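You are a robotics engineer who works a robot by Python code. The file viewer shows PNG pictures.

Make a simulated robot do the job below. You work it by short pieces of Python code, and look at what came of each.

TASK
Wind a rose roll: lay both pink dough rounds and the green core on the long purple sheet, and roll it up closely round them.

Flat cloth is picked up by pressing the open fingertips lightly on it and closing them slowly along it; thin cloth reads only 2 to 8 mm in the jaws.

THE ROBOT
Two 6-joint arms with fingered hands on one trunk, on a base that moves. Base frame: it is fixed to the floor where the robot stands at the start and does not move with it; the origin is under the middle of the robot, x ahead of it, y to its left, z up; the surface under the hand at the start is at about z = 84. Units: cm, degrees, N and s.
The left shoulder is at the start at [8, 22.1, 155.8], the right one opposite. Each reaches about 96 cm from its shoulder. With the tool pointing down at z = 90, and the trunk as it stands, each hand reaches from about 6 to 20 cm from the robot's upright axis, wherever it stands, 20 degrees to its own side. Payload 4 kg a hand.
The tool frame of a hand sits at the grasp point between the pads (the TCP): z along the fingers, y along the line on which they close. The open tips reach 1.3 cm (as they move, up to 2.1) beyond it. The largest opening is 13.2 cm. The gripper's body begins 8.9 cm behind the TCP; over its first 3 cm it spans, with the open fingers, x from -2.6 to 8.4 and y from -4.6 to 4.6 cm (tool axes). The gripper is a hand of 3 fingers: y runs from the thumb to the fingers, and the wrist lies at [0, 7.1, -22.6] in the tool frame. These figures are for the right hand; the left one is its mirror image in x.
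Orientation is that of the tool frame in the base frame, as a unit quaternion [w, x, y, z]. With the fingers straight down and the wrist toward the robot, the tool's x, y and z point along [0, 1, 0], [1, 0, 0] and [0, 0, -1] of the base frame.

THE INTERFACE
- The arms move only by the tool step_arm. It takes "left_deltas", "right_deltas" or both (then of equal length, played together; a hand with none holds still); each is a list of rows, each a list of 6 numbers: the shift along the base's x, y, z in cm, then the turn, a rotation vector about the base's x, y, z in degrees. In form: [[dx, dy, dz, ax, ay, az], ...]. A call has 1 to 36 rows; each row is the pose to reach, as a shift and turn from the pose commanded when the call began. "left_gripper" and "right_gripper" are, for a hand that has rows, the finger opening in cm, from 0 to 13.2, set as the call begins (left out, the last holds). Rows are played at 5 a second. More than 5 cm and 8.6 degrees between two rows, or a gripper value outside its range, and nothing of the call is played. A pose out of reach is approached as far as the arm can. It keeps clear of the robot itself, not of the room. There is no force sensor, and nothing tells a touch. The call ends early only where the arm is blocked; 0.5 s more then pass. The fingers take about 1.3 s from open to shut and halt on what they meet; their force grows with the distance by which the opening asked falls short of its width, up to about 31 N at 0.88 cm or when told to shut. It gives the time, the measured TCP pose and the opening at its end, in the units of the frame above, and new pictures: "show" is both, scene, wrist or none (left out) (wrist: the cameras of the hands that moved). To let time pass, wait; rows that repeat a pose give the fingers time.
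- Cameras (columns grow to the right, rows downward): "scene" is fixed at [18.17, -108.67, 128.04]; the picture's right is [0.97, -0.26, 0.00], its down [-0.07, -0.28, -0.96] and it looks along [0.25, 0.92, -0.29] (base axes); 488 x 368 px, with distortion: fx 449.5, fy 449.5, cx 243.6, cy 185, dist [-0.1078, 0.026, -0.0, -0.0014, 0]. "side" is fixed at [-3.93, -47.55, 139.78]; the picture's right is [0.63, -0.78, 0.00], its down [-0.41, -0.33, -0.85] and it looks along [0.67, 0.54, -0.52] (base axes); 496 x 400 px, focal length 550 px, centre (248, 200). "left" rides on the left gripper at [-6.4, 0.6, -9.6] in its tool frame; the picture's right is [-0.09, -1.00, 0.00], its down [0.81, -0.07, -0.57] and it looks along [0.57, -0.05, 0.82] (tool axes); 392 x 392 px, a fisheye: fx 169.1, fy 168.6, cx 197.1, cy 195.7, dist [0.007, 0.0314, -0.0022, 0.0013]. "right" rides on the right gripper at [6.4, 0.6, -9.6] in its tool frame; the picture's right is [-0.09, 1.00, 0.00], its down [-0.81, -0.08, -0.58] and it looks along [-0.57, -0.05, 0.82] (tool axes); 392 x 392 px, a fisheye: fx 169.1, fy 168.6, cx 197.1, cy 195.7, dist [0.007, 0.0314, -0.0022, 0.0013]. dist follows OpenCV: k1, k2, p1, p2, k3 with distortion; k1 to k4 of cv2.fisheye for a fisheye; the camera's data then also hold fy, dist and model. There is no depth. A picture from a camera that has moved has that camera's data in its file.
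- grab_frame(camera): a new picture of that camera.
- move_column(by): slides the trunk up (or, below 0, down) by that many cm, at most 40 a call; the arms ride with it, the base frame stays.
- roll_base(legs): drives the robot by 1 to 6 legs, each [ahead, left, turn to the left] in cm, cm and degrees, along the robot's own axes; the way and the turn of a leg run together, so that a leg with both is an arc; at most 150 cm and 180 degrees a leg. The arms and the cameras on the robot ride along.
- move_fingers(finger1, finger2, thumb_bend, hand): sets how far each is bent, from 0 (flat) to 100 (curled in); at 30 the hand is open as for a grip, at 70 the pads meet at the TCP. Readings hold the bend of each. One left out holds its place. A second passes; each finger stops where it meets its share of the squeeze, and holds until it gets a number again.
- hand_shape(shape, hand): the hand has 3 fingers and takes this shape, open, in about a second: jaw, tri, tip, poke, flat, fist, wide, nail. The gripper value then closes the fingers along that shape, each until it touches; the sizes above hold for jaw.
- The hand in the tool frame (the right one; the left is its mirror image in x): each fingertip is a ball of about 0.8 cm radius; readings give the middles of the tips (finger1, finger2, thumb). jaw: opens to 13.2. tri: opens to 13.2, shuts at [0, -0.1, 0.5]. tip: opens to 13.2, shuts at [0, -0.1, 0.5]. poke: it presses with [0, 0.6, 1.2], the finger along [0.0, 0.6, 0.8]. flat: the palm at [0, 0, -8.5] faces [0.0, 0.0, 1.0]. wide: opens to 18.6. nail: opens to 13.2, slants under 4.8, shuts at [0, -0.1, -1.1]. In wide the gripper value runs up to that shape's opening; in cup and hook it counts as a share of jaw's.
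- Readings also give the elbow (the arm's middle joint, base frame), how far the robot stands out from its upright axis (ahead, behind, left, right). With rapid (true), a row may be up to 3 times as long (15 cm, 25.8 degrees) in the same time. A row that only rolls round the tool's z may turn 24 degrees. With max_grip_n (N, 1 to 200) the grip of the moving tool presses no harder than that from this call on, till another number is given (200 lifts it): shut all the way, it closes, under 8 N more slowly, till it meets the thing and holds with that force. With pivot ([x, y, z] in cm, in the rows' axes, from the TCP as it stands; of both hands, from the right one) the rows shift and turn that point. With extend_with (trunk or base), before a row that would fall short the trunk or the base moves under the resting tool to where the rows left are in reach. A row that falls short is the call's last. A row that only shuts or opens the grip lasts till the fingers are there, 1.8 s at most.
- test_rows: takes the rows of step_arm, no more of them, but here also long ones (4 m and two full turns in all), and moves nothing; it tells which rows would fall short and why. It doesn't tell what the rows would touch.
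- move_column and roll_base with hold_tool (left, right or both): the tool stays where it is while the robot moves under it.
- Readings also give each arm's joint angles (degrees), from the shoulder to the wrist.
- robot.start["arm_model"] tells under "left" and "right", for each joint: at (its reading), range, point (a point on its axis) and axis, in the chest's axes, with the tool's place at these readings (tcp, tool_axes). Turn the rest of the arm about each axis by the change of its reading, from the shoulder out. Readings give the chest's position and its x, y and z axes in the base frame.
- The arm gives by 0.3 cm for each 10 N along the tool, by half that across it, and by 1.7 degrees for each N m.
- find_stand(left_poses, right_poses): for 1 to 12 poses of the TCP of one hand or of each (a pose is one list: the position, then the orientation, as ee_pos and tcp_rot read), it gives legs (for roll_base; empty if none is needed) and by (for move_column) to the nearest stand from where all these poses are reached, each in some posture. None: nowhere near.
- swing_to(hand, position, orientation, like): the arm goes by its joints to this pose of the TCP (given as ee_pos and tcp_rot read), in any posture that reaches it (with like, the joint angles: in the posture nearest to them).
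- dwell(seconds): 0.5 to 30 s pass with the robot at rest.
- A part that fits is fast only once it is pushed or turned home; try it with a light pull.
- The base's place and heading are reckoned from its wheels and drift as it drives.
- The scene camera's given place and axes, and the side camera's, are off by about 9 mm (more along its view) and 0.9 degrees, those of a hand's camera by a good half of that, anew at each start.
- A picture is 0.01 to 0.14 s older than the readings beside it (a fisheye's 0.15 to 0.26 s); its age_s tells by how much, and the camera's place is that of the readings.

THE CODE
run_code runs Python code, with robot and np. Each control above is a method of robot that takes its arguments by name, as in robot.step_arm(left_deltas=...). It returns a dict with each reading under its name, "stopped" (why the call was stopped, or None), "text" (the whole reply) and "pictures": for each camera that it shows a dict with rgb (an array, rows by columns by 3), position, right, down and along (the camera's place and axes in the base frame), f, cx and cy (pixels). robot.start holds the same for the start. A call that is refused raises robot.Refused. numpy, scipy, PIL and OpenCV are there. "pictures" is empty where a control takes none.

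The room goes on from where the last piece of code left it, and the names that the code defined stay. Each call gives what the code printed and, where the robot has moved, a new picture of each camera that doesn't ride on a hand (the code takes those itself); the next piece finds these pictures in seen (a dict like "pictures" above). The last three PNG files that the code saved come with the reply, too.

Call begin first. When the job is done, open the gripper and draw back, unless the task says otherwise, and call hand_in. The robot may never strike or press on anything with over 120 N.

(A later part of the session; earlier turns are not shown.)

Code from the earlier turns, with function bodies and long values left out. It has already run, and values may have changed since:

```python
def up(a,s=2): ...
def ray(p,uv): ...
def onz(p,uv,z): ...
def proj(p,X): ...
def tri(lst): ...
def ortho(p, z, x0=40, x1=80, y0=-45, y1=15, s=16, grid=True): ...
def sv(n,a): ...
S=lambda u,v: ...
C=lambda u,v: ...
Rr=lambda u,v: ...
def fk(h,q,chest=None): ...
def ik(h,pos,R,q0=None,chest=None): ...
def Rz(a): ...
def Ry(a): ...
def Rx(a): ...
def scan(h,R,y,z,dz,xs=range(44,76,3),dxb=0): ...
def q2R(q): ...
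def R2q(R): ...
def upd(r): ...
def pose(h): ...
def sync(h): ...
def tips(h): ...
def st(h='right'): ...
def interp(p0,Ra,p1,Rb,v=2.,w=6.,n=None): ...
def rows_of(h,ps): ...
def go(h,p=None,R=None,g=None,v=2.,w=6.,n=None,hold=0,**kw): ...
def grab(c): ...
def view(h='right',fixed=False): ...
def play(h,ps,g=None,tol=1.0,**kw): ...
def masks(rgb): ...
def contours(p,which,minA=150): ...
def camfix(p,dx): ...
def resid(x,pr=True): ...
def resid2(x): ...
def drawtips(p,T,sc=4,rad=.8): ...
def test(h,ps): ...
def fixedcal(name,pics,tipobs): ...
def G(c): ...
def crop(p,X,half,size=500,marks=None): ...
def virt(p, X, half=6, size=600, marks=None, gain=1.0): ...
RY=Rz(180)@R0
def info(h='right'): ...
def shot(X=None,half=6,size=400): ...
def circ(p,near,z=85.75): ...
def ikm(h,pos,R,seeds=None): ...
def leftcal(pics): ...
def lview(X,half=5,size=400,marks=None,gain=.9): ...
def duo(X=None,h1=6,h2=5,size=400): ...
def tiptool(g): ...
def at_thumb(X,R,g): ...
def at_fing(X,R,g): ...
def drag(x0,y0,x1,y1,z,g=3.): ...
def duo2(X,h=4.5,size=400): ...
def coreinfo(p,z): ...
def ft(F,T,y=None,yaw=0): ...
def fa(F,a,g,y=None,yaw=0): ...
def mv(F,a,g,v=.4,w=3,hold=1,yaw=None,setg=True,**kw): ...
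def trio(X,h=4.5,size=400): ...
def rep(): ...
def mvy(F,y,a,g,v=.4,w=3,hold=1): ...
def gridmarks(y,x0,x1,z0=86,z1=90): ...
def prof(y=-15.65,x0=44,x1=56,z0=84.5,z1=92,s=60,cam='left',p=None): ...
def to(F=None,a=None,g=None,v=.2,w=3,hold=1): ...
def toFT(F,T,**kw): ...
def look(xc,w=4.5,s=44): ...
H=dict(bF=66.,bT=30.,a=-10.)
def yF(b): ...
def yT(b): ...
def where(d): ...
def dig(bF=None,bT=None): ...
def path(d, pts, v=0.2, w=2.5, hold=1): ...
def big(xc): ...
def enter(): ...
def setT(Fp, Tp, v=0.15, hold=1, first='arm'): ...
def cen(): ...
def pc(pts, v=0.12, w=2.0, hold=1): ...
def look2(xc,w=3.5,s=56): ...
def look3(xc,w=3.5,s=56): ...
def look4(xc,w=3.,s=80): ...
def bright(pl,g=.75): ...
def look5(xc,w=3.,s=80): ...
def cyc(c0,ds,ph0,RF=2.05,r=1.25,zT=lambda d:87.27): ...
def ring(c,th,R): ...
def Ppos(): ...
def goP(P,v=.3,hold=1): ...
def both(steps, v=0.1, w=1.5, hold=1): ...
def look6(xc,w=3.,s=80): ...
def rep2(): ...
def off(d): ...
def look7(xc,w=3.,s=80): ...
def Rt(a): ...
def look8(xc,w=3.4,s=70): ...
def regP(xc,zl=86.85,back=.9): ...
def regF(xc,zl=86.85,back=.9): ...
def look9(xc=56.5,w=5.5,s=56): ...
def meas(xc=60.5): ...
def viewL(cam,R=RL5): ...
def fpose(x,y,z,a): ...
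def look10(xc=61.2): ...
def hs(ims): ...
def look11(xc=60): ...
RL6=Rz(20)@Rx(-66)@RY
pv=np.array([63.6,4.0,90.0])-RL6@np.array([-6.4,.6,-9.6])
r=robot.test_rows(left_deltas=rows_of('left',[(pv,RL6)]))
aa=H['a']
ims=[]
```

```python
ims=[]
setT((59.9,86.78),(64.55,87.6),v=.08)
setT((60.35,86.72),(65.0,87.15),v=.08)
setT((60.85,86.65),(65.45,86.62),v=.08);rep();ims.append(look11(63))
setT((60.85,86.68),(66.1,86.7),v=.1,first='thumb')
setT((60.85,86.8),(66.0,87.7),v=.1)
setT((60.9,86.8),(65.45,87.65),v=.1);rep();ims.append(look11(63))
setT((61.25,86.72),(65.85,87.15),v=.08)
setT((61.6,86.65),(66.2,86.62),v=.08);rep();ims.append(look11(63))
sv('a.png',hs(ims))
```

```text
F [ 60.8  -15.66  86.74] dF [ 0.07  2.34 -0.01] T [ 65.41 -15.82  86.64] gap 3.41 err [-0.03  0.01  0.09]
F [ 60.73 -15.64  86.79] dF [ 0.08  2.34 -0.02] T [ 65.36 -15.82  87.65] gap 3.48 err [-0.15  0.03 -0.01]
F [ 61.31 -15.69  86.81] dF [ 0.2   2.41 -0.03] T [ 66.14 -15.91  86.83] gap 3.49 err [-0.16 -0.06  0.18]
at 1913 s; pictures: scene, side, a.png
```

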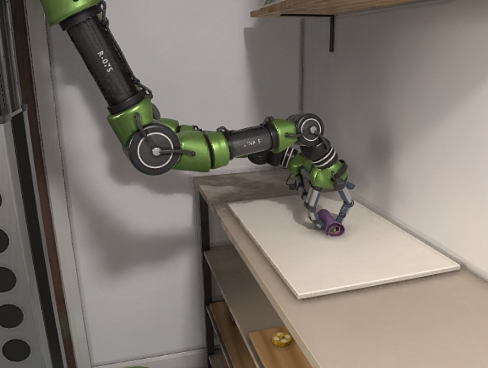

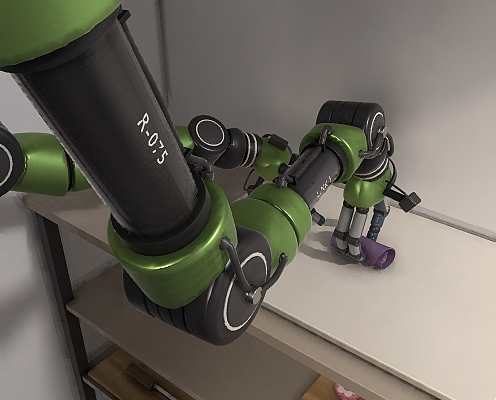

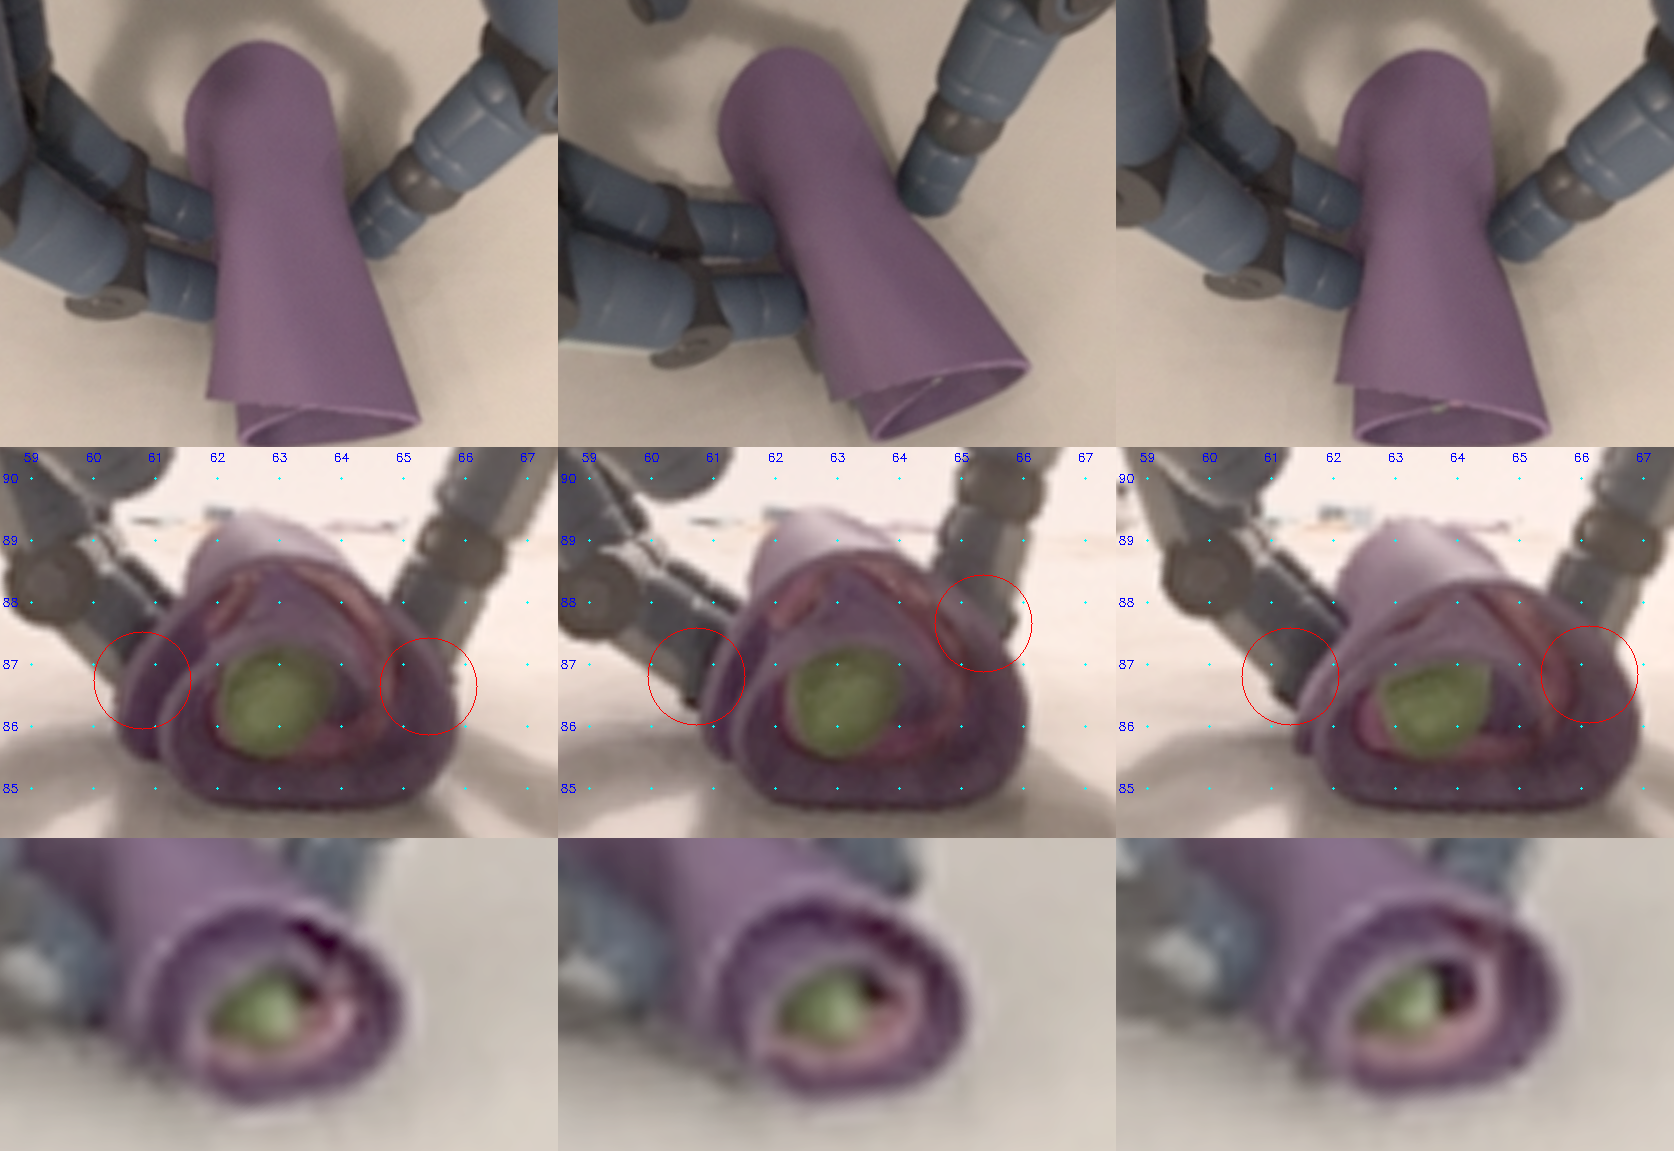

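```python
ims=[]
def stepT(Fp,Tp,n=3,v=.1):
    F0=where('F')[[0,2]];T0=where('T')[[0,2]]
    for k in range(1,n+1):
        s=k/n;setT(F0+(np.array(Fp)-F0)*s,T0+(np.array(Tp)-T0)*s,v=v,hold=0,first='thumb' if np.hypot(*(np.array(Tp)-Fp))>np.hypot(*(T0-F0)) else 'arm')
stepT((60.6,86.8),(66.15,86.85),3);rep();ims.append(look11(63))
stepT((60.05,86.95),(65.6,87.35),1)
stepT((59.55,87.15),(65.05,87.85),1);rep();ims.append(look11(63))
stepT((59.0,87.4),(64.45,88.25),1);rep();ims.append(look11(63))
sv('a.png',hs(ims))
```

```text
F [ 60.37 -15.55  87.07] dF [ 0.18  2.39 -0.1 ] T [ 66.02 -15.91  87.08] gap 4.35 err [-0.15  0.02  0.21]
F [ 59.44 -15.5   87.25] dF [ 0.21  2.39 -0.09] T [ 65.05 -15.88  87.9 ] gap 4.35 err [-0.03  0.06  0.05]
F [ 58.97 -15.59  87.55] dF [ 0.21  2.39 -0.08] T [ 64.56 -15.97  88.35] gap 4.35 err [ 0.05 -0.03  0.1 ]
at 1925 s; pictures: scene, side, a.png
```

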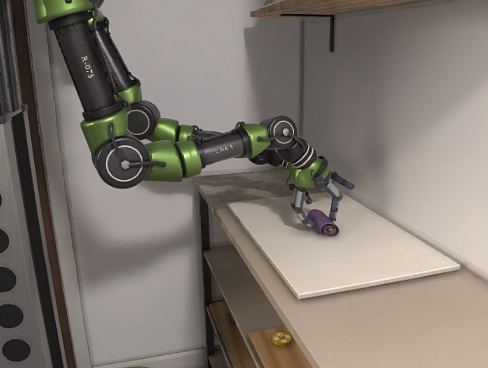

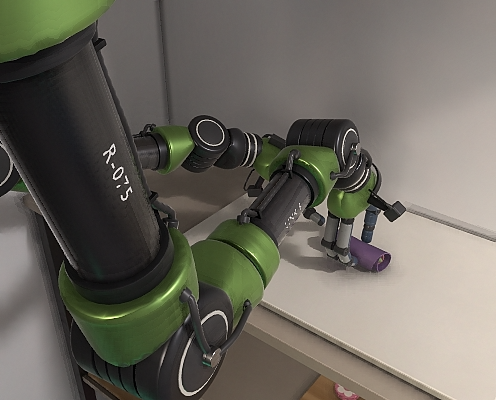

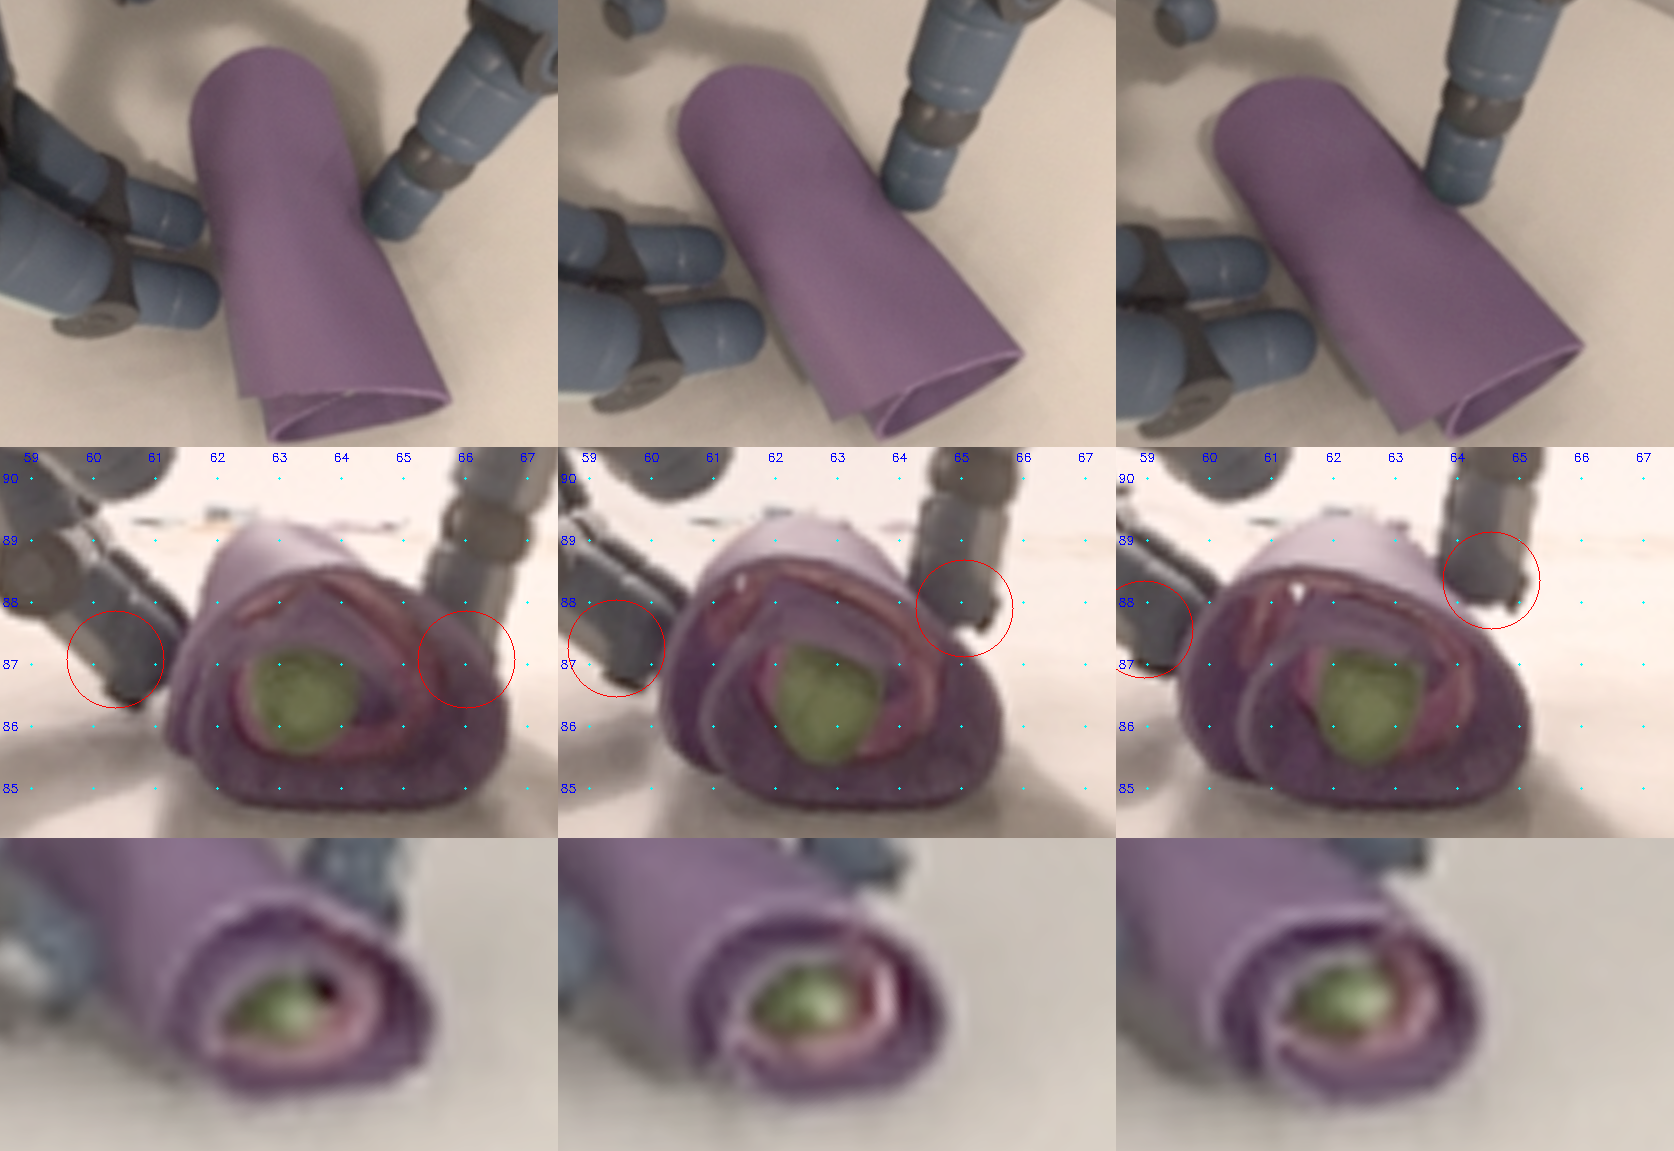

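```python
stepT((58.6,87.6),(65.4,88.7),2)
robot.dwell(seconds=2)
sv('a.png',look11(62.5))
Fw=where('F');path('F',[(Fw[0],91.5,H['a'])],v=.5)
dig(40,30)
go('right',(62.5,-13.5,94),Rt(-10),v=1.);H['a']=-10
robot.dwell(seconds=.5)
pr=bright(G('right'))
sv('b.png',ortho(pr,87.2,56,69,-24,-7,s=50))
sv('c.png',ortho(pr,85.6,40,95,-45,10,s=12))
```

```text
at 1936 s; pictures: scene, side, a.png, b.png, c.png
```

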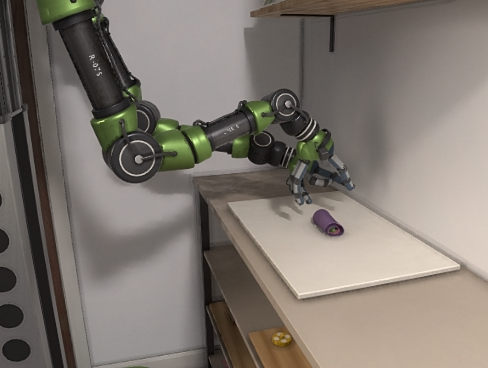

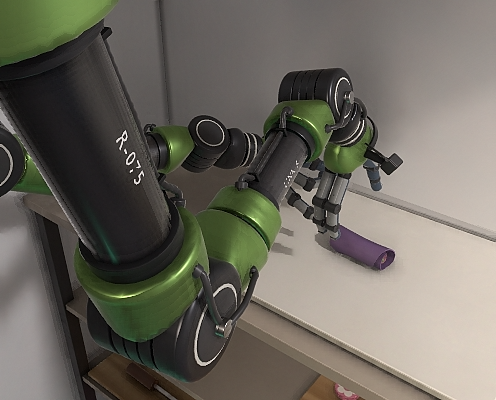

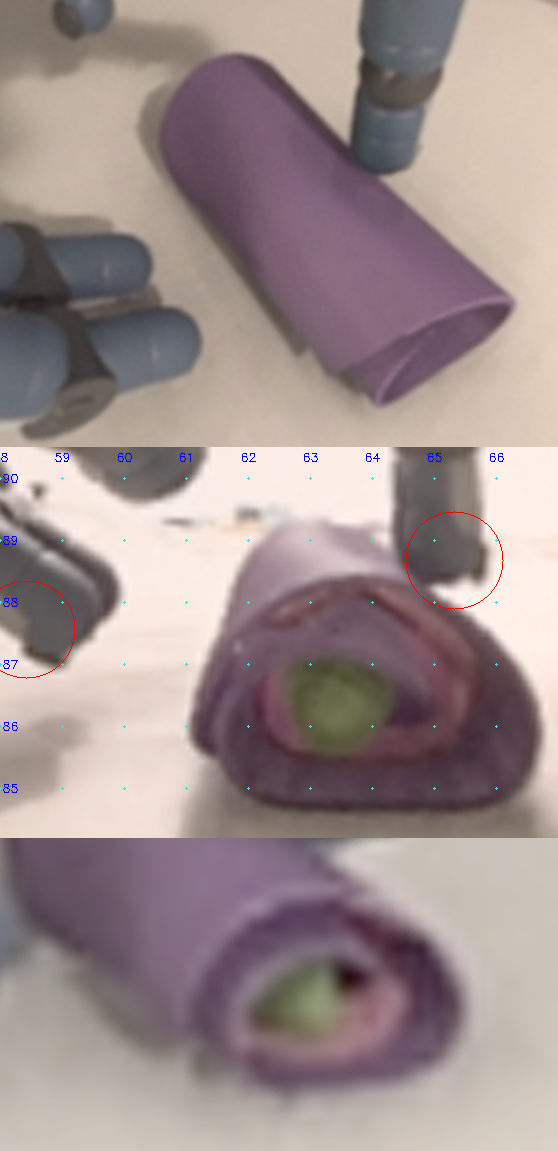

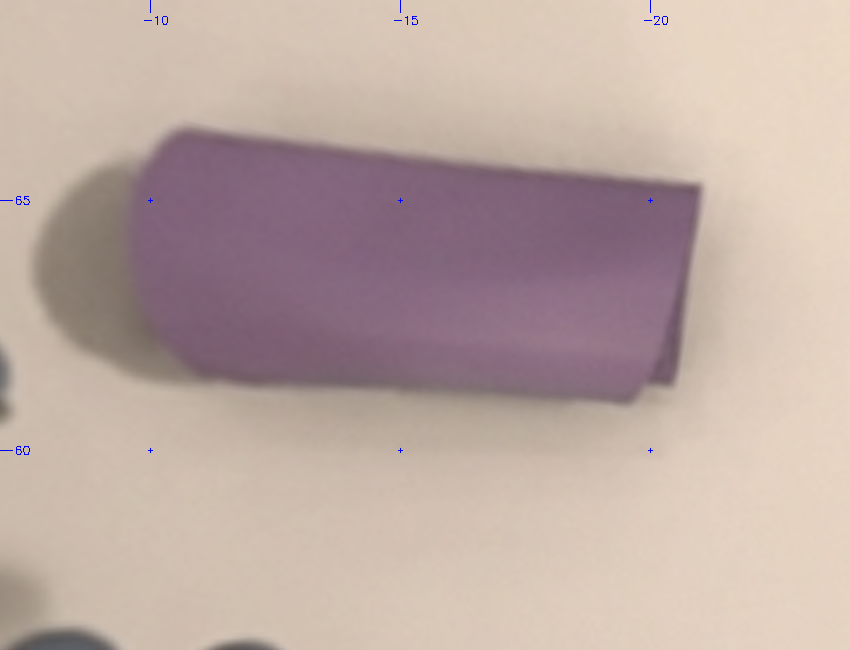

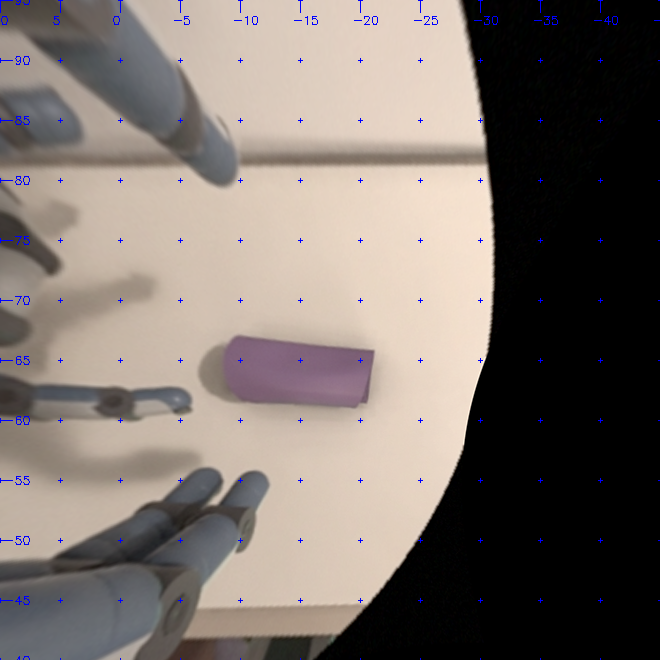

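```python
dig(66,38)
YC=-15.5;YAW=-4.5
path('F',[(59.7,91,0)],v=.8,w=2)
setT((59.7,91),(67.1,91),v=.4)
aa=H['a'];path('F',[(59.7,86.65,aa)],v=.4)
stepT((60.6,86.62),(66.5,86.6),2)
stepT((61.15,86.62),(65.75,86.6),3);rep();ims=[look11(63.5)]
aa=H['a'];path('F',[(61.15,87.3,aa)],v=.1);rep();ims.append(look11(63.5))
sv('a.png',hs(ims))
```

```text
F [ 61.06 -15.56  86.64] dF [0.14 2.37 0.01] T [ 65.83 -15.94  86.62] gap 3.46 err [-0.06 -0.08  0.05]
F [ 60.95 -15.38  87.3 ] dF [ 0.18  2.45 -0.08] T [ 65.69 -15.8   87.32] gap 3.44 err [-0.2   0.06  0.07]
at 1956 s; pictures: scene, side, a.png
```

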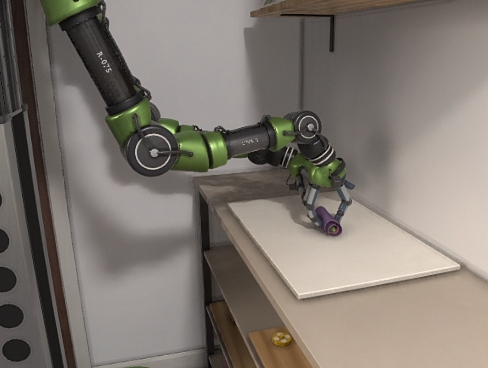

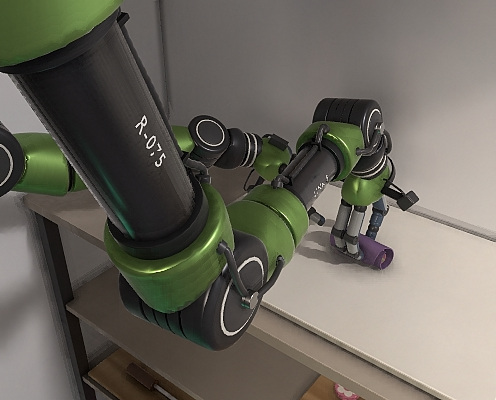

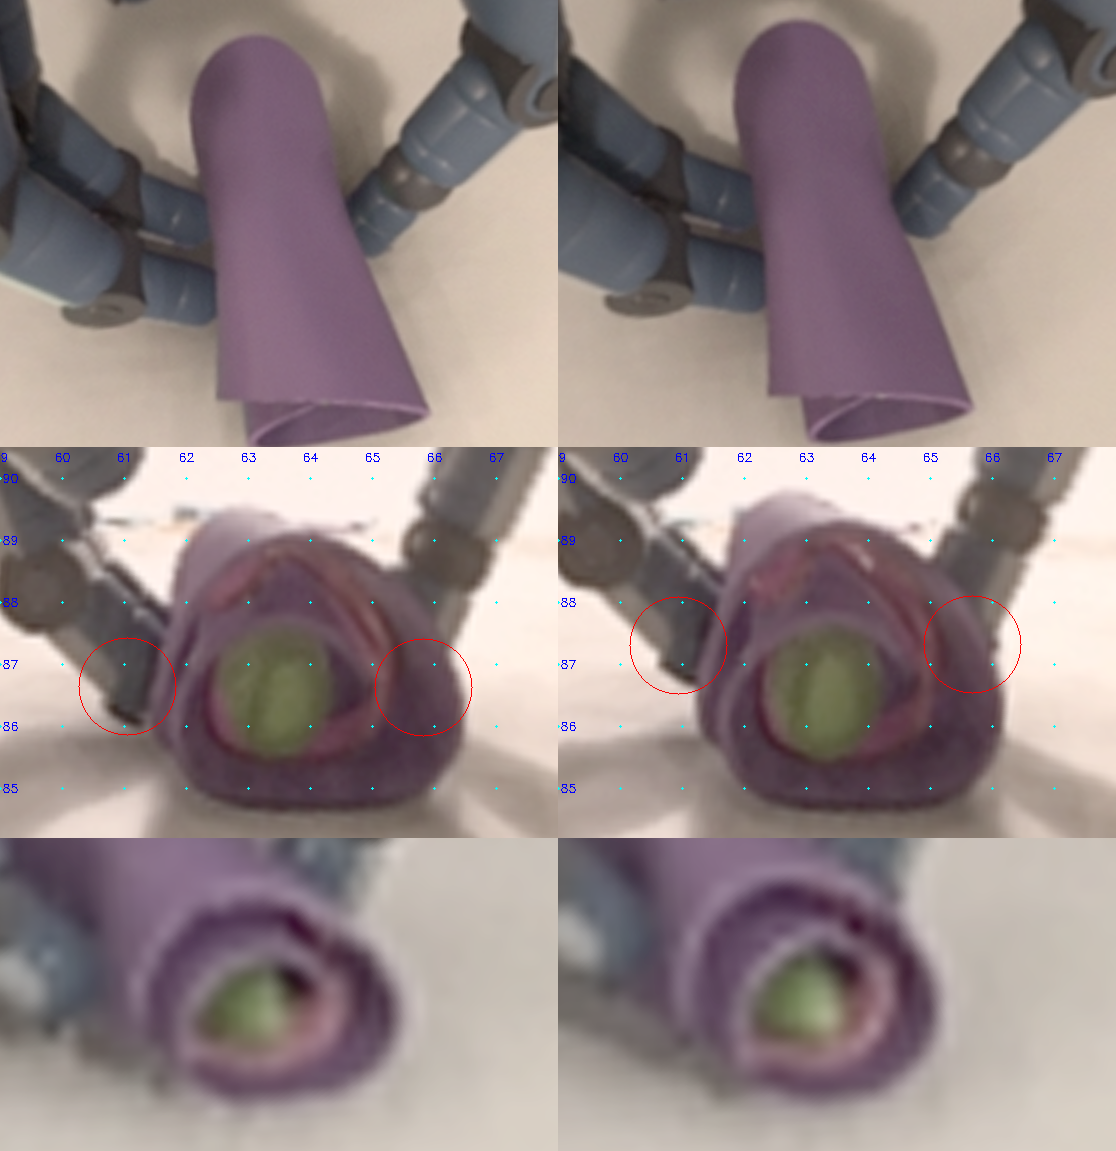

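```python
aa=H['a'];path('F',[(61.15,86.62,aa)],v=.1)
stepT((61.25,86.62),(65.5,86.6),1);rep()
aa=H['a'];path('F',[(61.25,87.3,aa)],v=.1);rep();ims=[look11(63.5)]
path('F',[(59.25,87.3,aa)],v=.2);rep();ims.append(look11(61.5))
sv('a.png',hs(ims))
```

```text
F [ 60.88 -15.51  86.69] dF [ 0.24  2.3  -0.09] T [ 65.61 -15.89  86.61] gap 3.23 err [-0.14 -0.02  0.08]
F [ 61.1 -15.5  87.3] dF [ 0.19  2.38 -0.05] T [ 65.42 -15.87  87.19] gap 3.13 err [-0.1   0.01  0.01]
F [ 59.34 -15.49  87.33] dF [ 0.19  2.38 -0.05] T [ 63.66 -15.86  87.22] gap 3.13 err [0.14 0.02 0.04]
at 1964 s; pictures: scene, side, a.png
```

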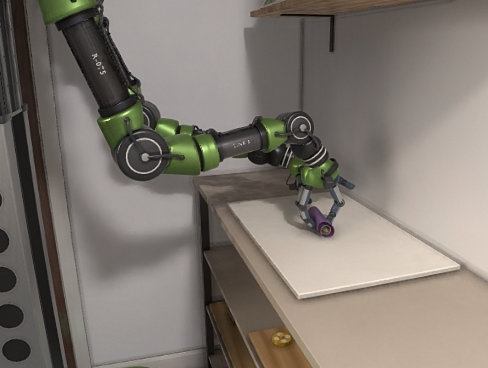

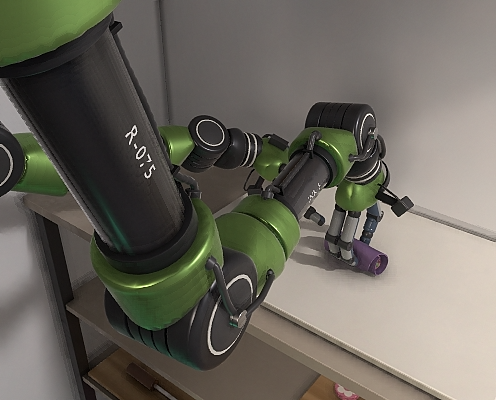

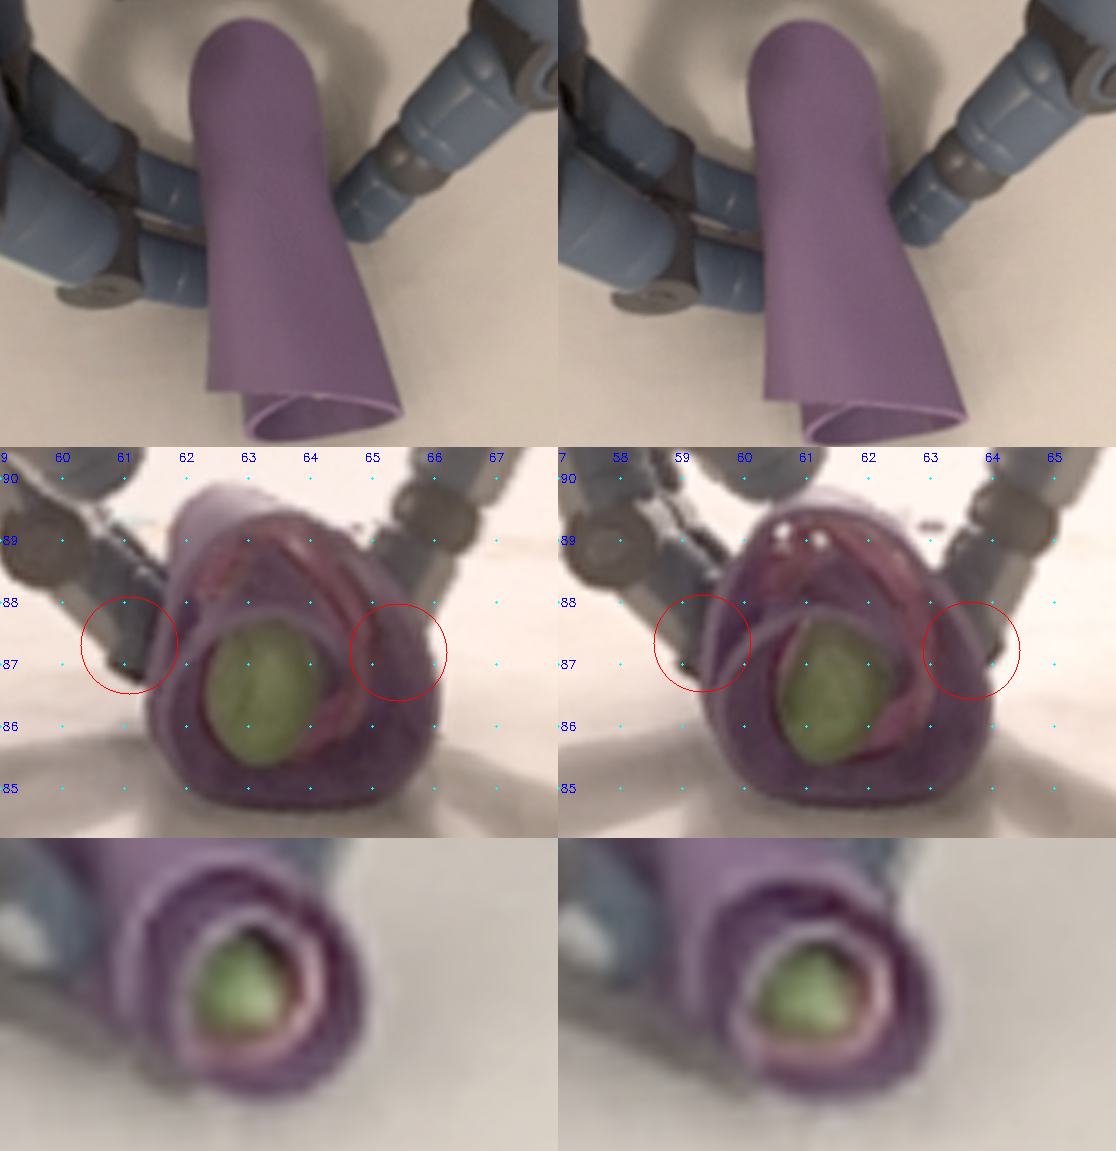

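```python
aa=H['a']
path('F',[(58.5,87.55,aa),(51.8,87.55,aa),(51.3,86.65,aa)],v=.25);rep()
stepT((50.6,86.65),(56.3,86.65),2)
stepT((49.9,86.7),(57.3,86.7),2)
aa=H['a'];path('F',[(49.9,91,aa)],v=.4)
dig(66,38)
goP((52,-7,90),v=.8,hold=0)
yQ=-12.6
goP((49.8,-9,88),v=.6,hold=0)
goP((49.8,yQ,86.9),v=.4)
rep2()
sv('a.png',look11(53.5))
```

```text
F [ 51.36 -15.46  87.04] dF [ 0.19  2.38 -0.05] T [ 55.87 -15.85  87.03] gap 3.23 err [0.11 0.05 0.41]
F [ 49.83 -15.59  91.11] dF [ 0.2   2.44 -0.02] T [ 57.57 -16.26  91.1 ] gap 6.29 err [-0.02 -0.11  0.09]
P [ 49.73 -12.52  86.67] cmd [ 49.8 -12.6  86.9] | F [ 49.9 -15.5  91. ] T [ 57.51 -16.1   91.  ] {'bF': 66, 'bT': 38, 'a': np.float64(0.7745419793353481)}
at 1991 s; pictures: scene, side, a.png
```

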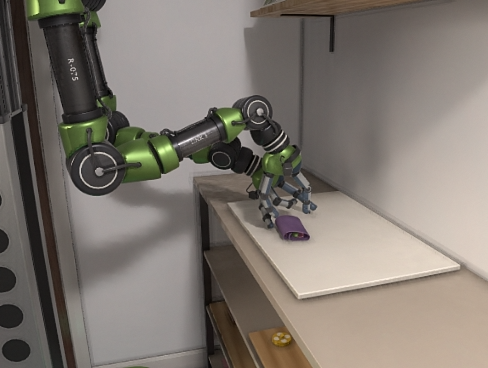

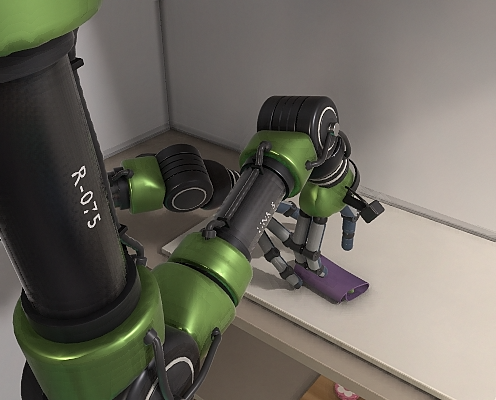

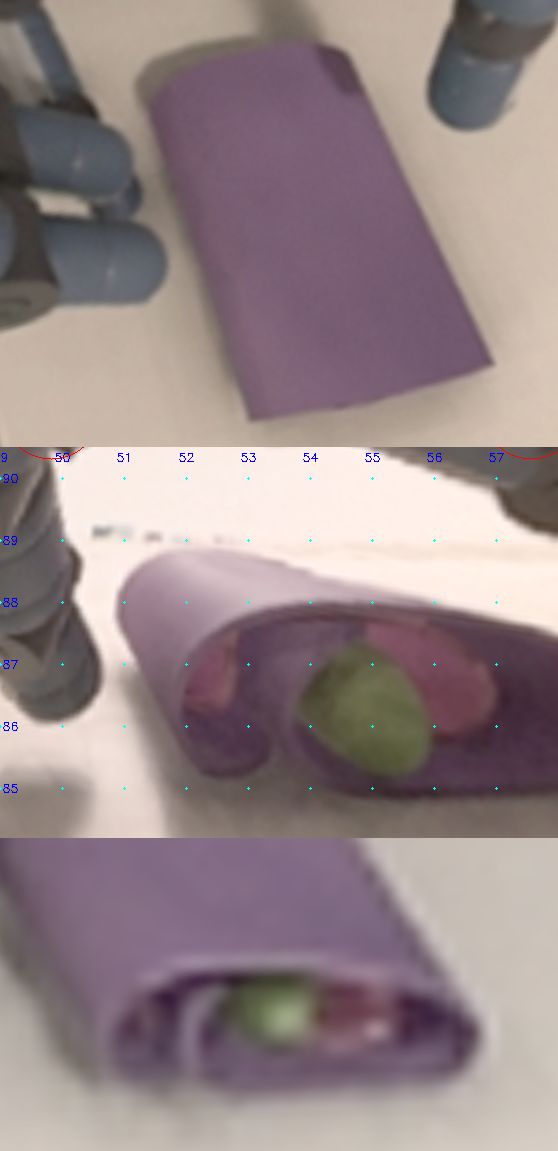

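```python
goP((49.8,-8,88.5),v=.6,hold=0)
viewL((55.5,4.0,90.0),RL6)
dig(40,30)
go('right',(54.5,-13.5,94),Rt(-10),v=1.);H['a']=-10
robot.dwell(seconds=.5)
pr=bright(G('right'))
sv('b.png',ortho(pr,86.9,48,61,-24,-7,s=50))
sv('a.png',np.vstack([prof(y=-13,x0=49,x1=60,z0=84.4,z1=90,s=80,p=bright(G('left'))),prof(y=-20.4,x0=49,x1=60,z0=84.8,z1=90,s=80,p=G('scene'))]))
```

```text
at 1998 s; pictures: scene, side, b.png, a.png
```

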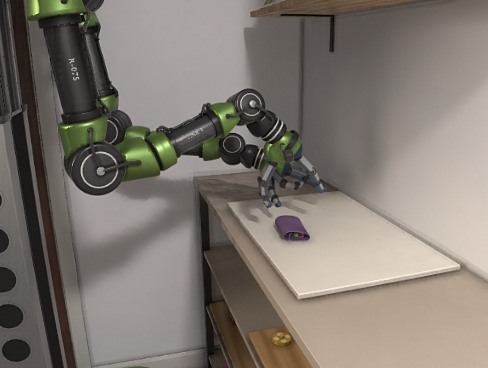

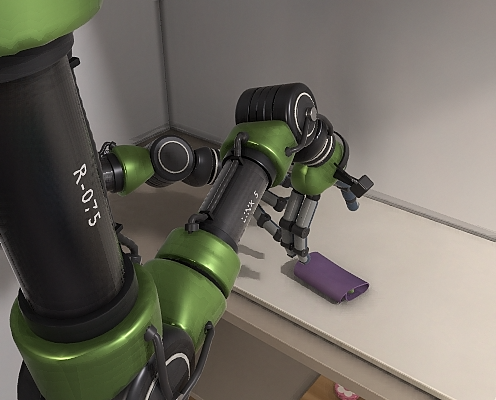

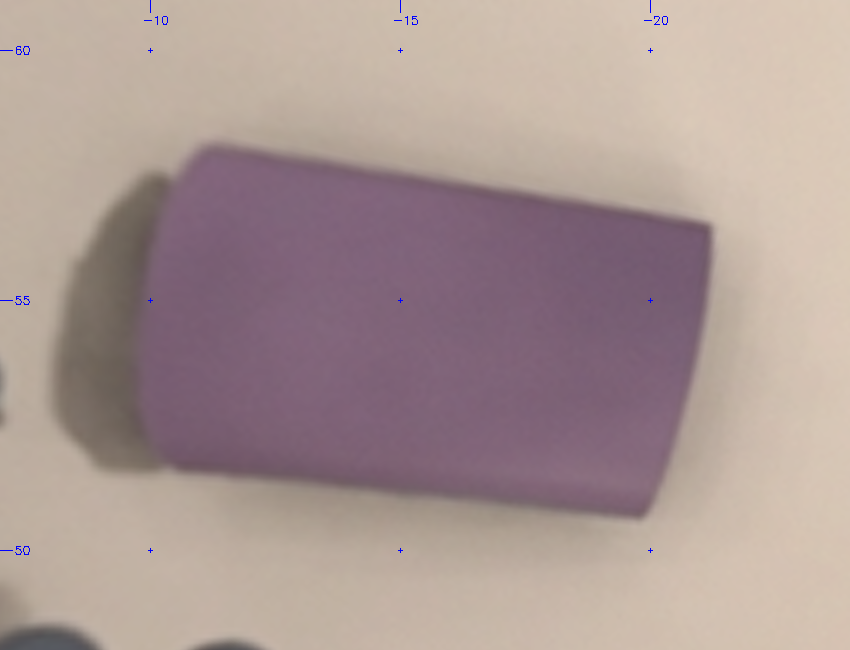

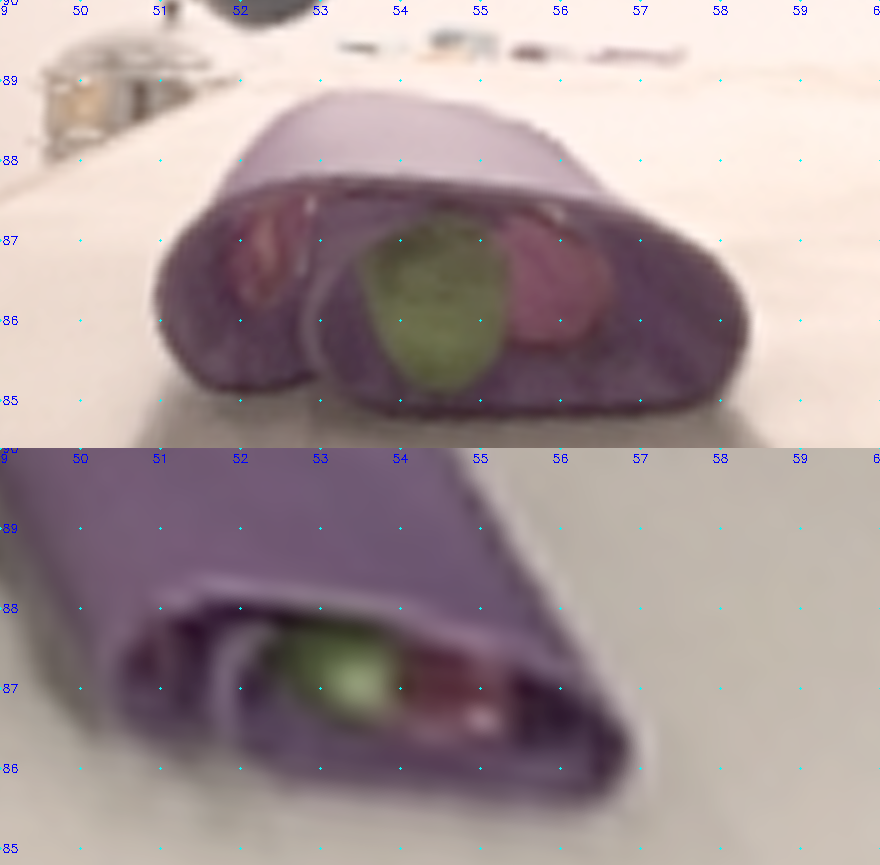

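```python
YAW=-7.5;PSI=-7.5;X0=np.array([54.0,-15.6])
def yl(x): return X0[1]+(x-X0[0])*np.tan(np.radians(PSI))
def pF(pts,v=.1,a=-4,hold=1): return path('F',[(x,z,a,yl(x)) for x,z in pts],v=v,hold=hold)
def look12(xc,w=5):
    robot.dwell(seconds=.5)
    a=prof(y=-13.,x0=xc-w+.3,x1=xc+w+.29,z0=84.4,z1=90.4,s=56,p=bright(G('left')))
    n=a.shape[1]
    b=shot(np.array([xc,yl(xc),87.3]),7.5,n)[int(n*.12):int(n*.9)]
    c=virt(G('scene'),(xc-.6,yl(xc)-4.5,87.3),w,n,gain=1.5)['rgb'][int(n*.25):int(n*.75)]
    return np.vstack([b,a,c])
dig(66,36)
pF([(52.9,91)],v=.6)
pF([(52.9,89.3)],v=.3);rep()
pF([(52.9,88.75)],v=.08);rep();ims=[look12(54.5)]
pF([(54.0,88.9)]);rep();ims.append(look12(54.5))
pF([(55.2,88.95)]);rep();ims.append(look12(55.5))
sv('a.png',hs(ims))
```

```text
F [ 52.71 -15.37  89.33] dF [ 0.31  2.5  -0.1 ] T [ 60.65 -16.39  90.1 ] gap 6.59 err [-0.1   0.08  0.1 ]
F [ 52.72 -15.54  88.75] dF [ 0.32  2.5  -0.1 ] T [ 60.66 -16.59  89.52] gap 6.59 err [-0.09 -0.1   0.07]
F [ 53.86 -15.56  88.92] dF [ 0.32  2.5  -0.1 ] T [ 61.8  -16.61  89.69] gap 6.59 err [-0.05  0.02  0.09]
F [ 55.   -15.65  88.96] dF [ 0.32  2.5  -0.1 ] T [ 62.94 -16.7   89.73] gap 6.59 err [-0.11  0.09  0.08]
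at 2011 s; pictures: scene, side, a.png
```

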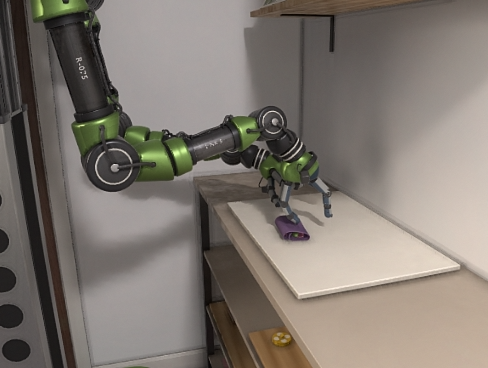

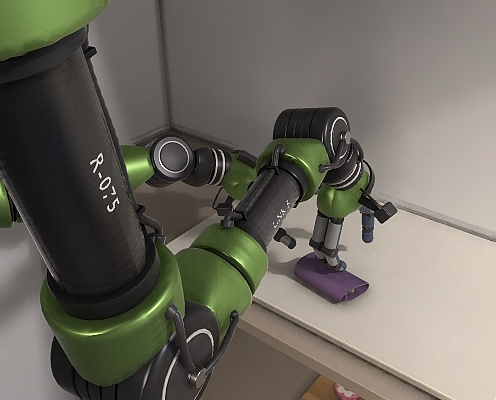

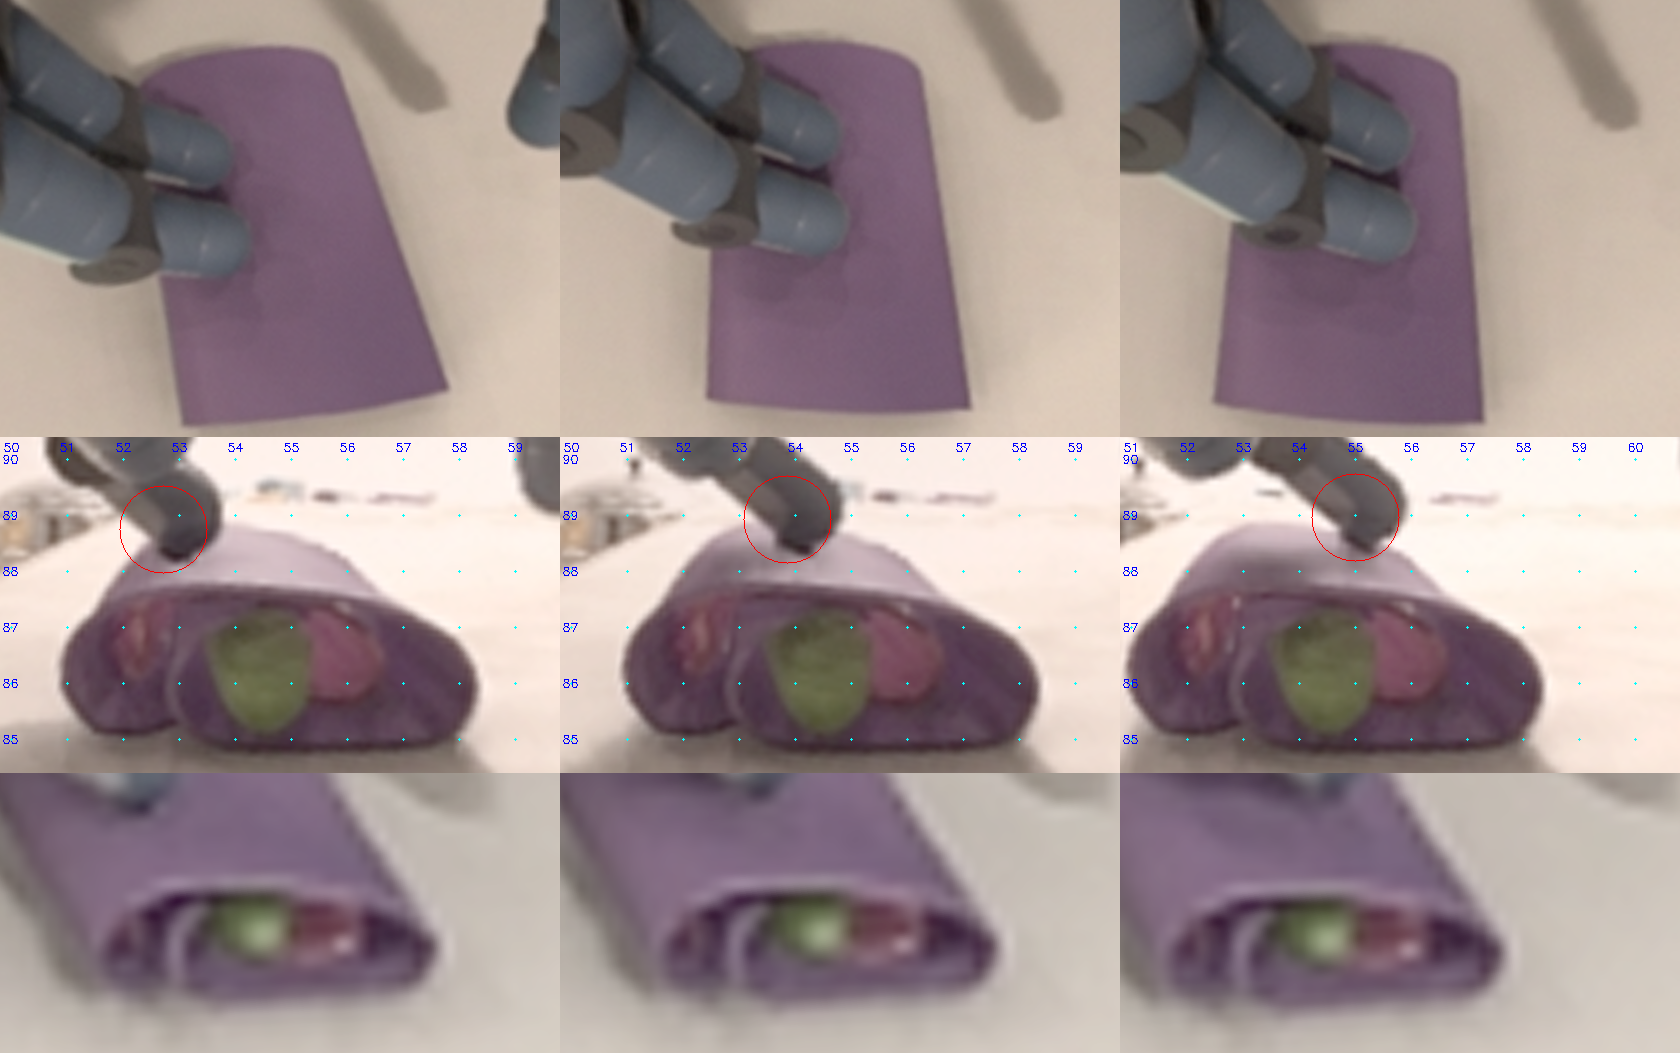

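```python
pF([(55.2,89.6),(52.8,89.6)],v=.4,hold=0)
pF([(52.8,88.35)],v=.1);rep();ims=[look12(54.5)]
pF([(53.4,88.45),(54.1,88.55)]);rep();ims.append(look12(54.5))
pF([(55.3,88.6)]);rep();ims.append(look12(55.5))
sv('a.png',hs(ims))
```

```text
F [ 52.76 -15.47  88.42] dF [ 0.32  2.5  -0.1 ] T [ 60.7  -16.52  89.19] gap 6.59 err [ 0.05 -0.04  0.14]
F [ 53.89 -15.51  88.61] dF [ 0.32  2.5  -0.1 ] T [ 61.83 -16.56  89.38] gap 6.6 err [-0.12  0.09  0.13]
F [ 55.04 -15.78  88.61] dF [ 0.32  2.5  -0.1 ] T [ 62.98 -16.83  89.38] gap 6.59 err [-0.17 -0.03  0.08]
at 2024 s; pictures: scene, side, a.png
```

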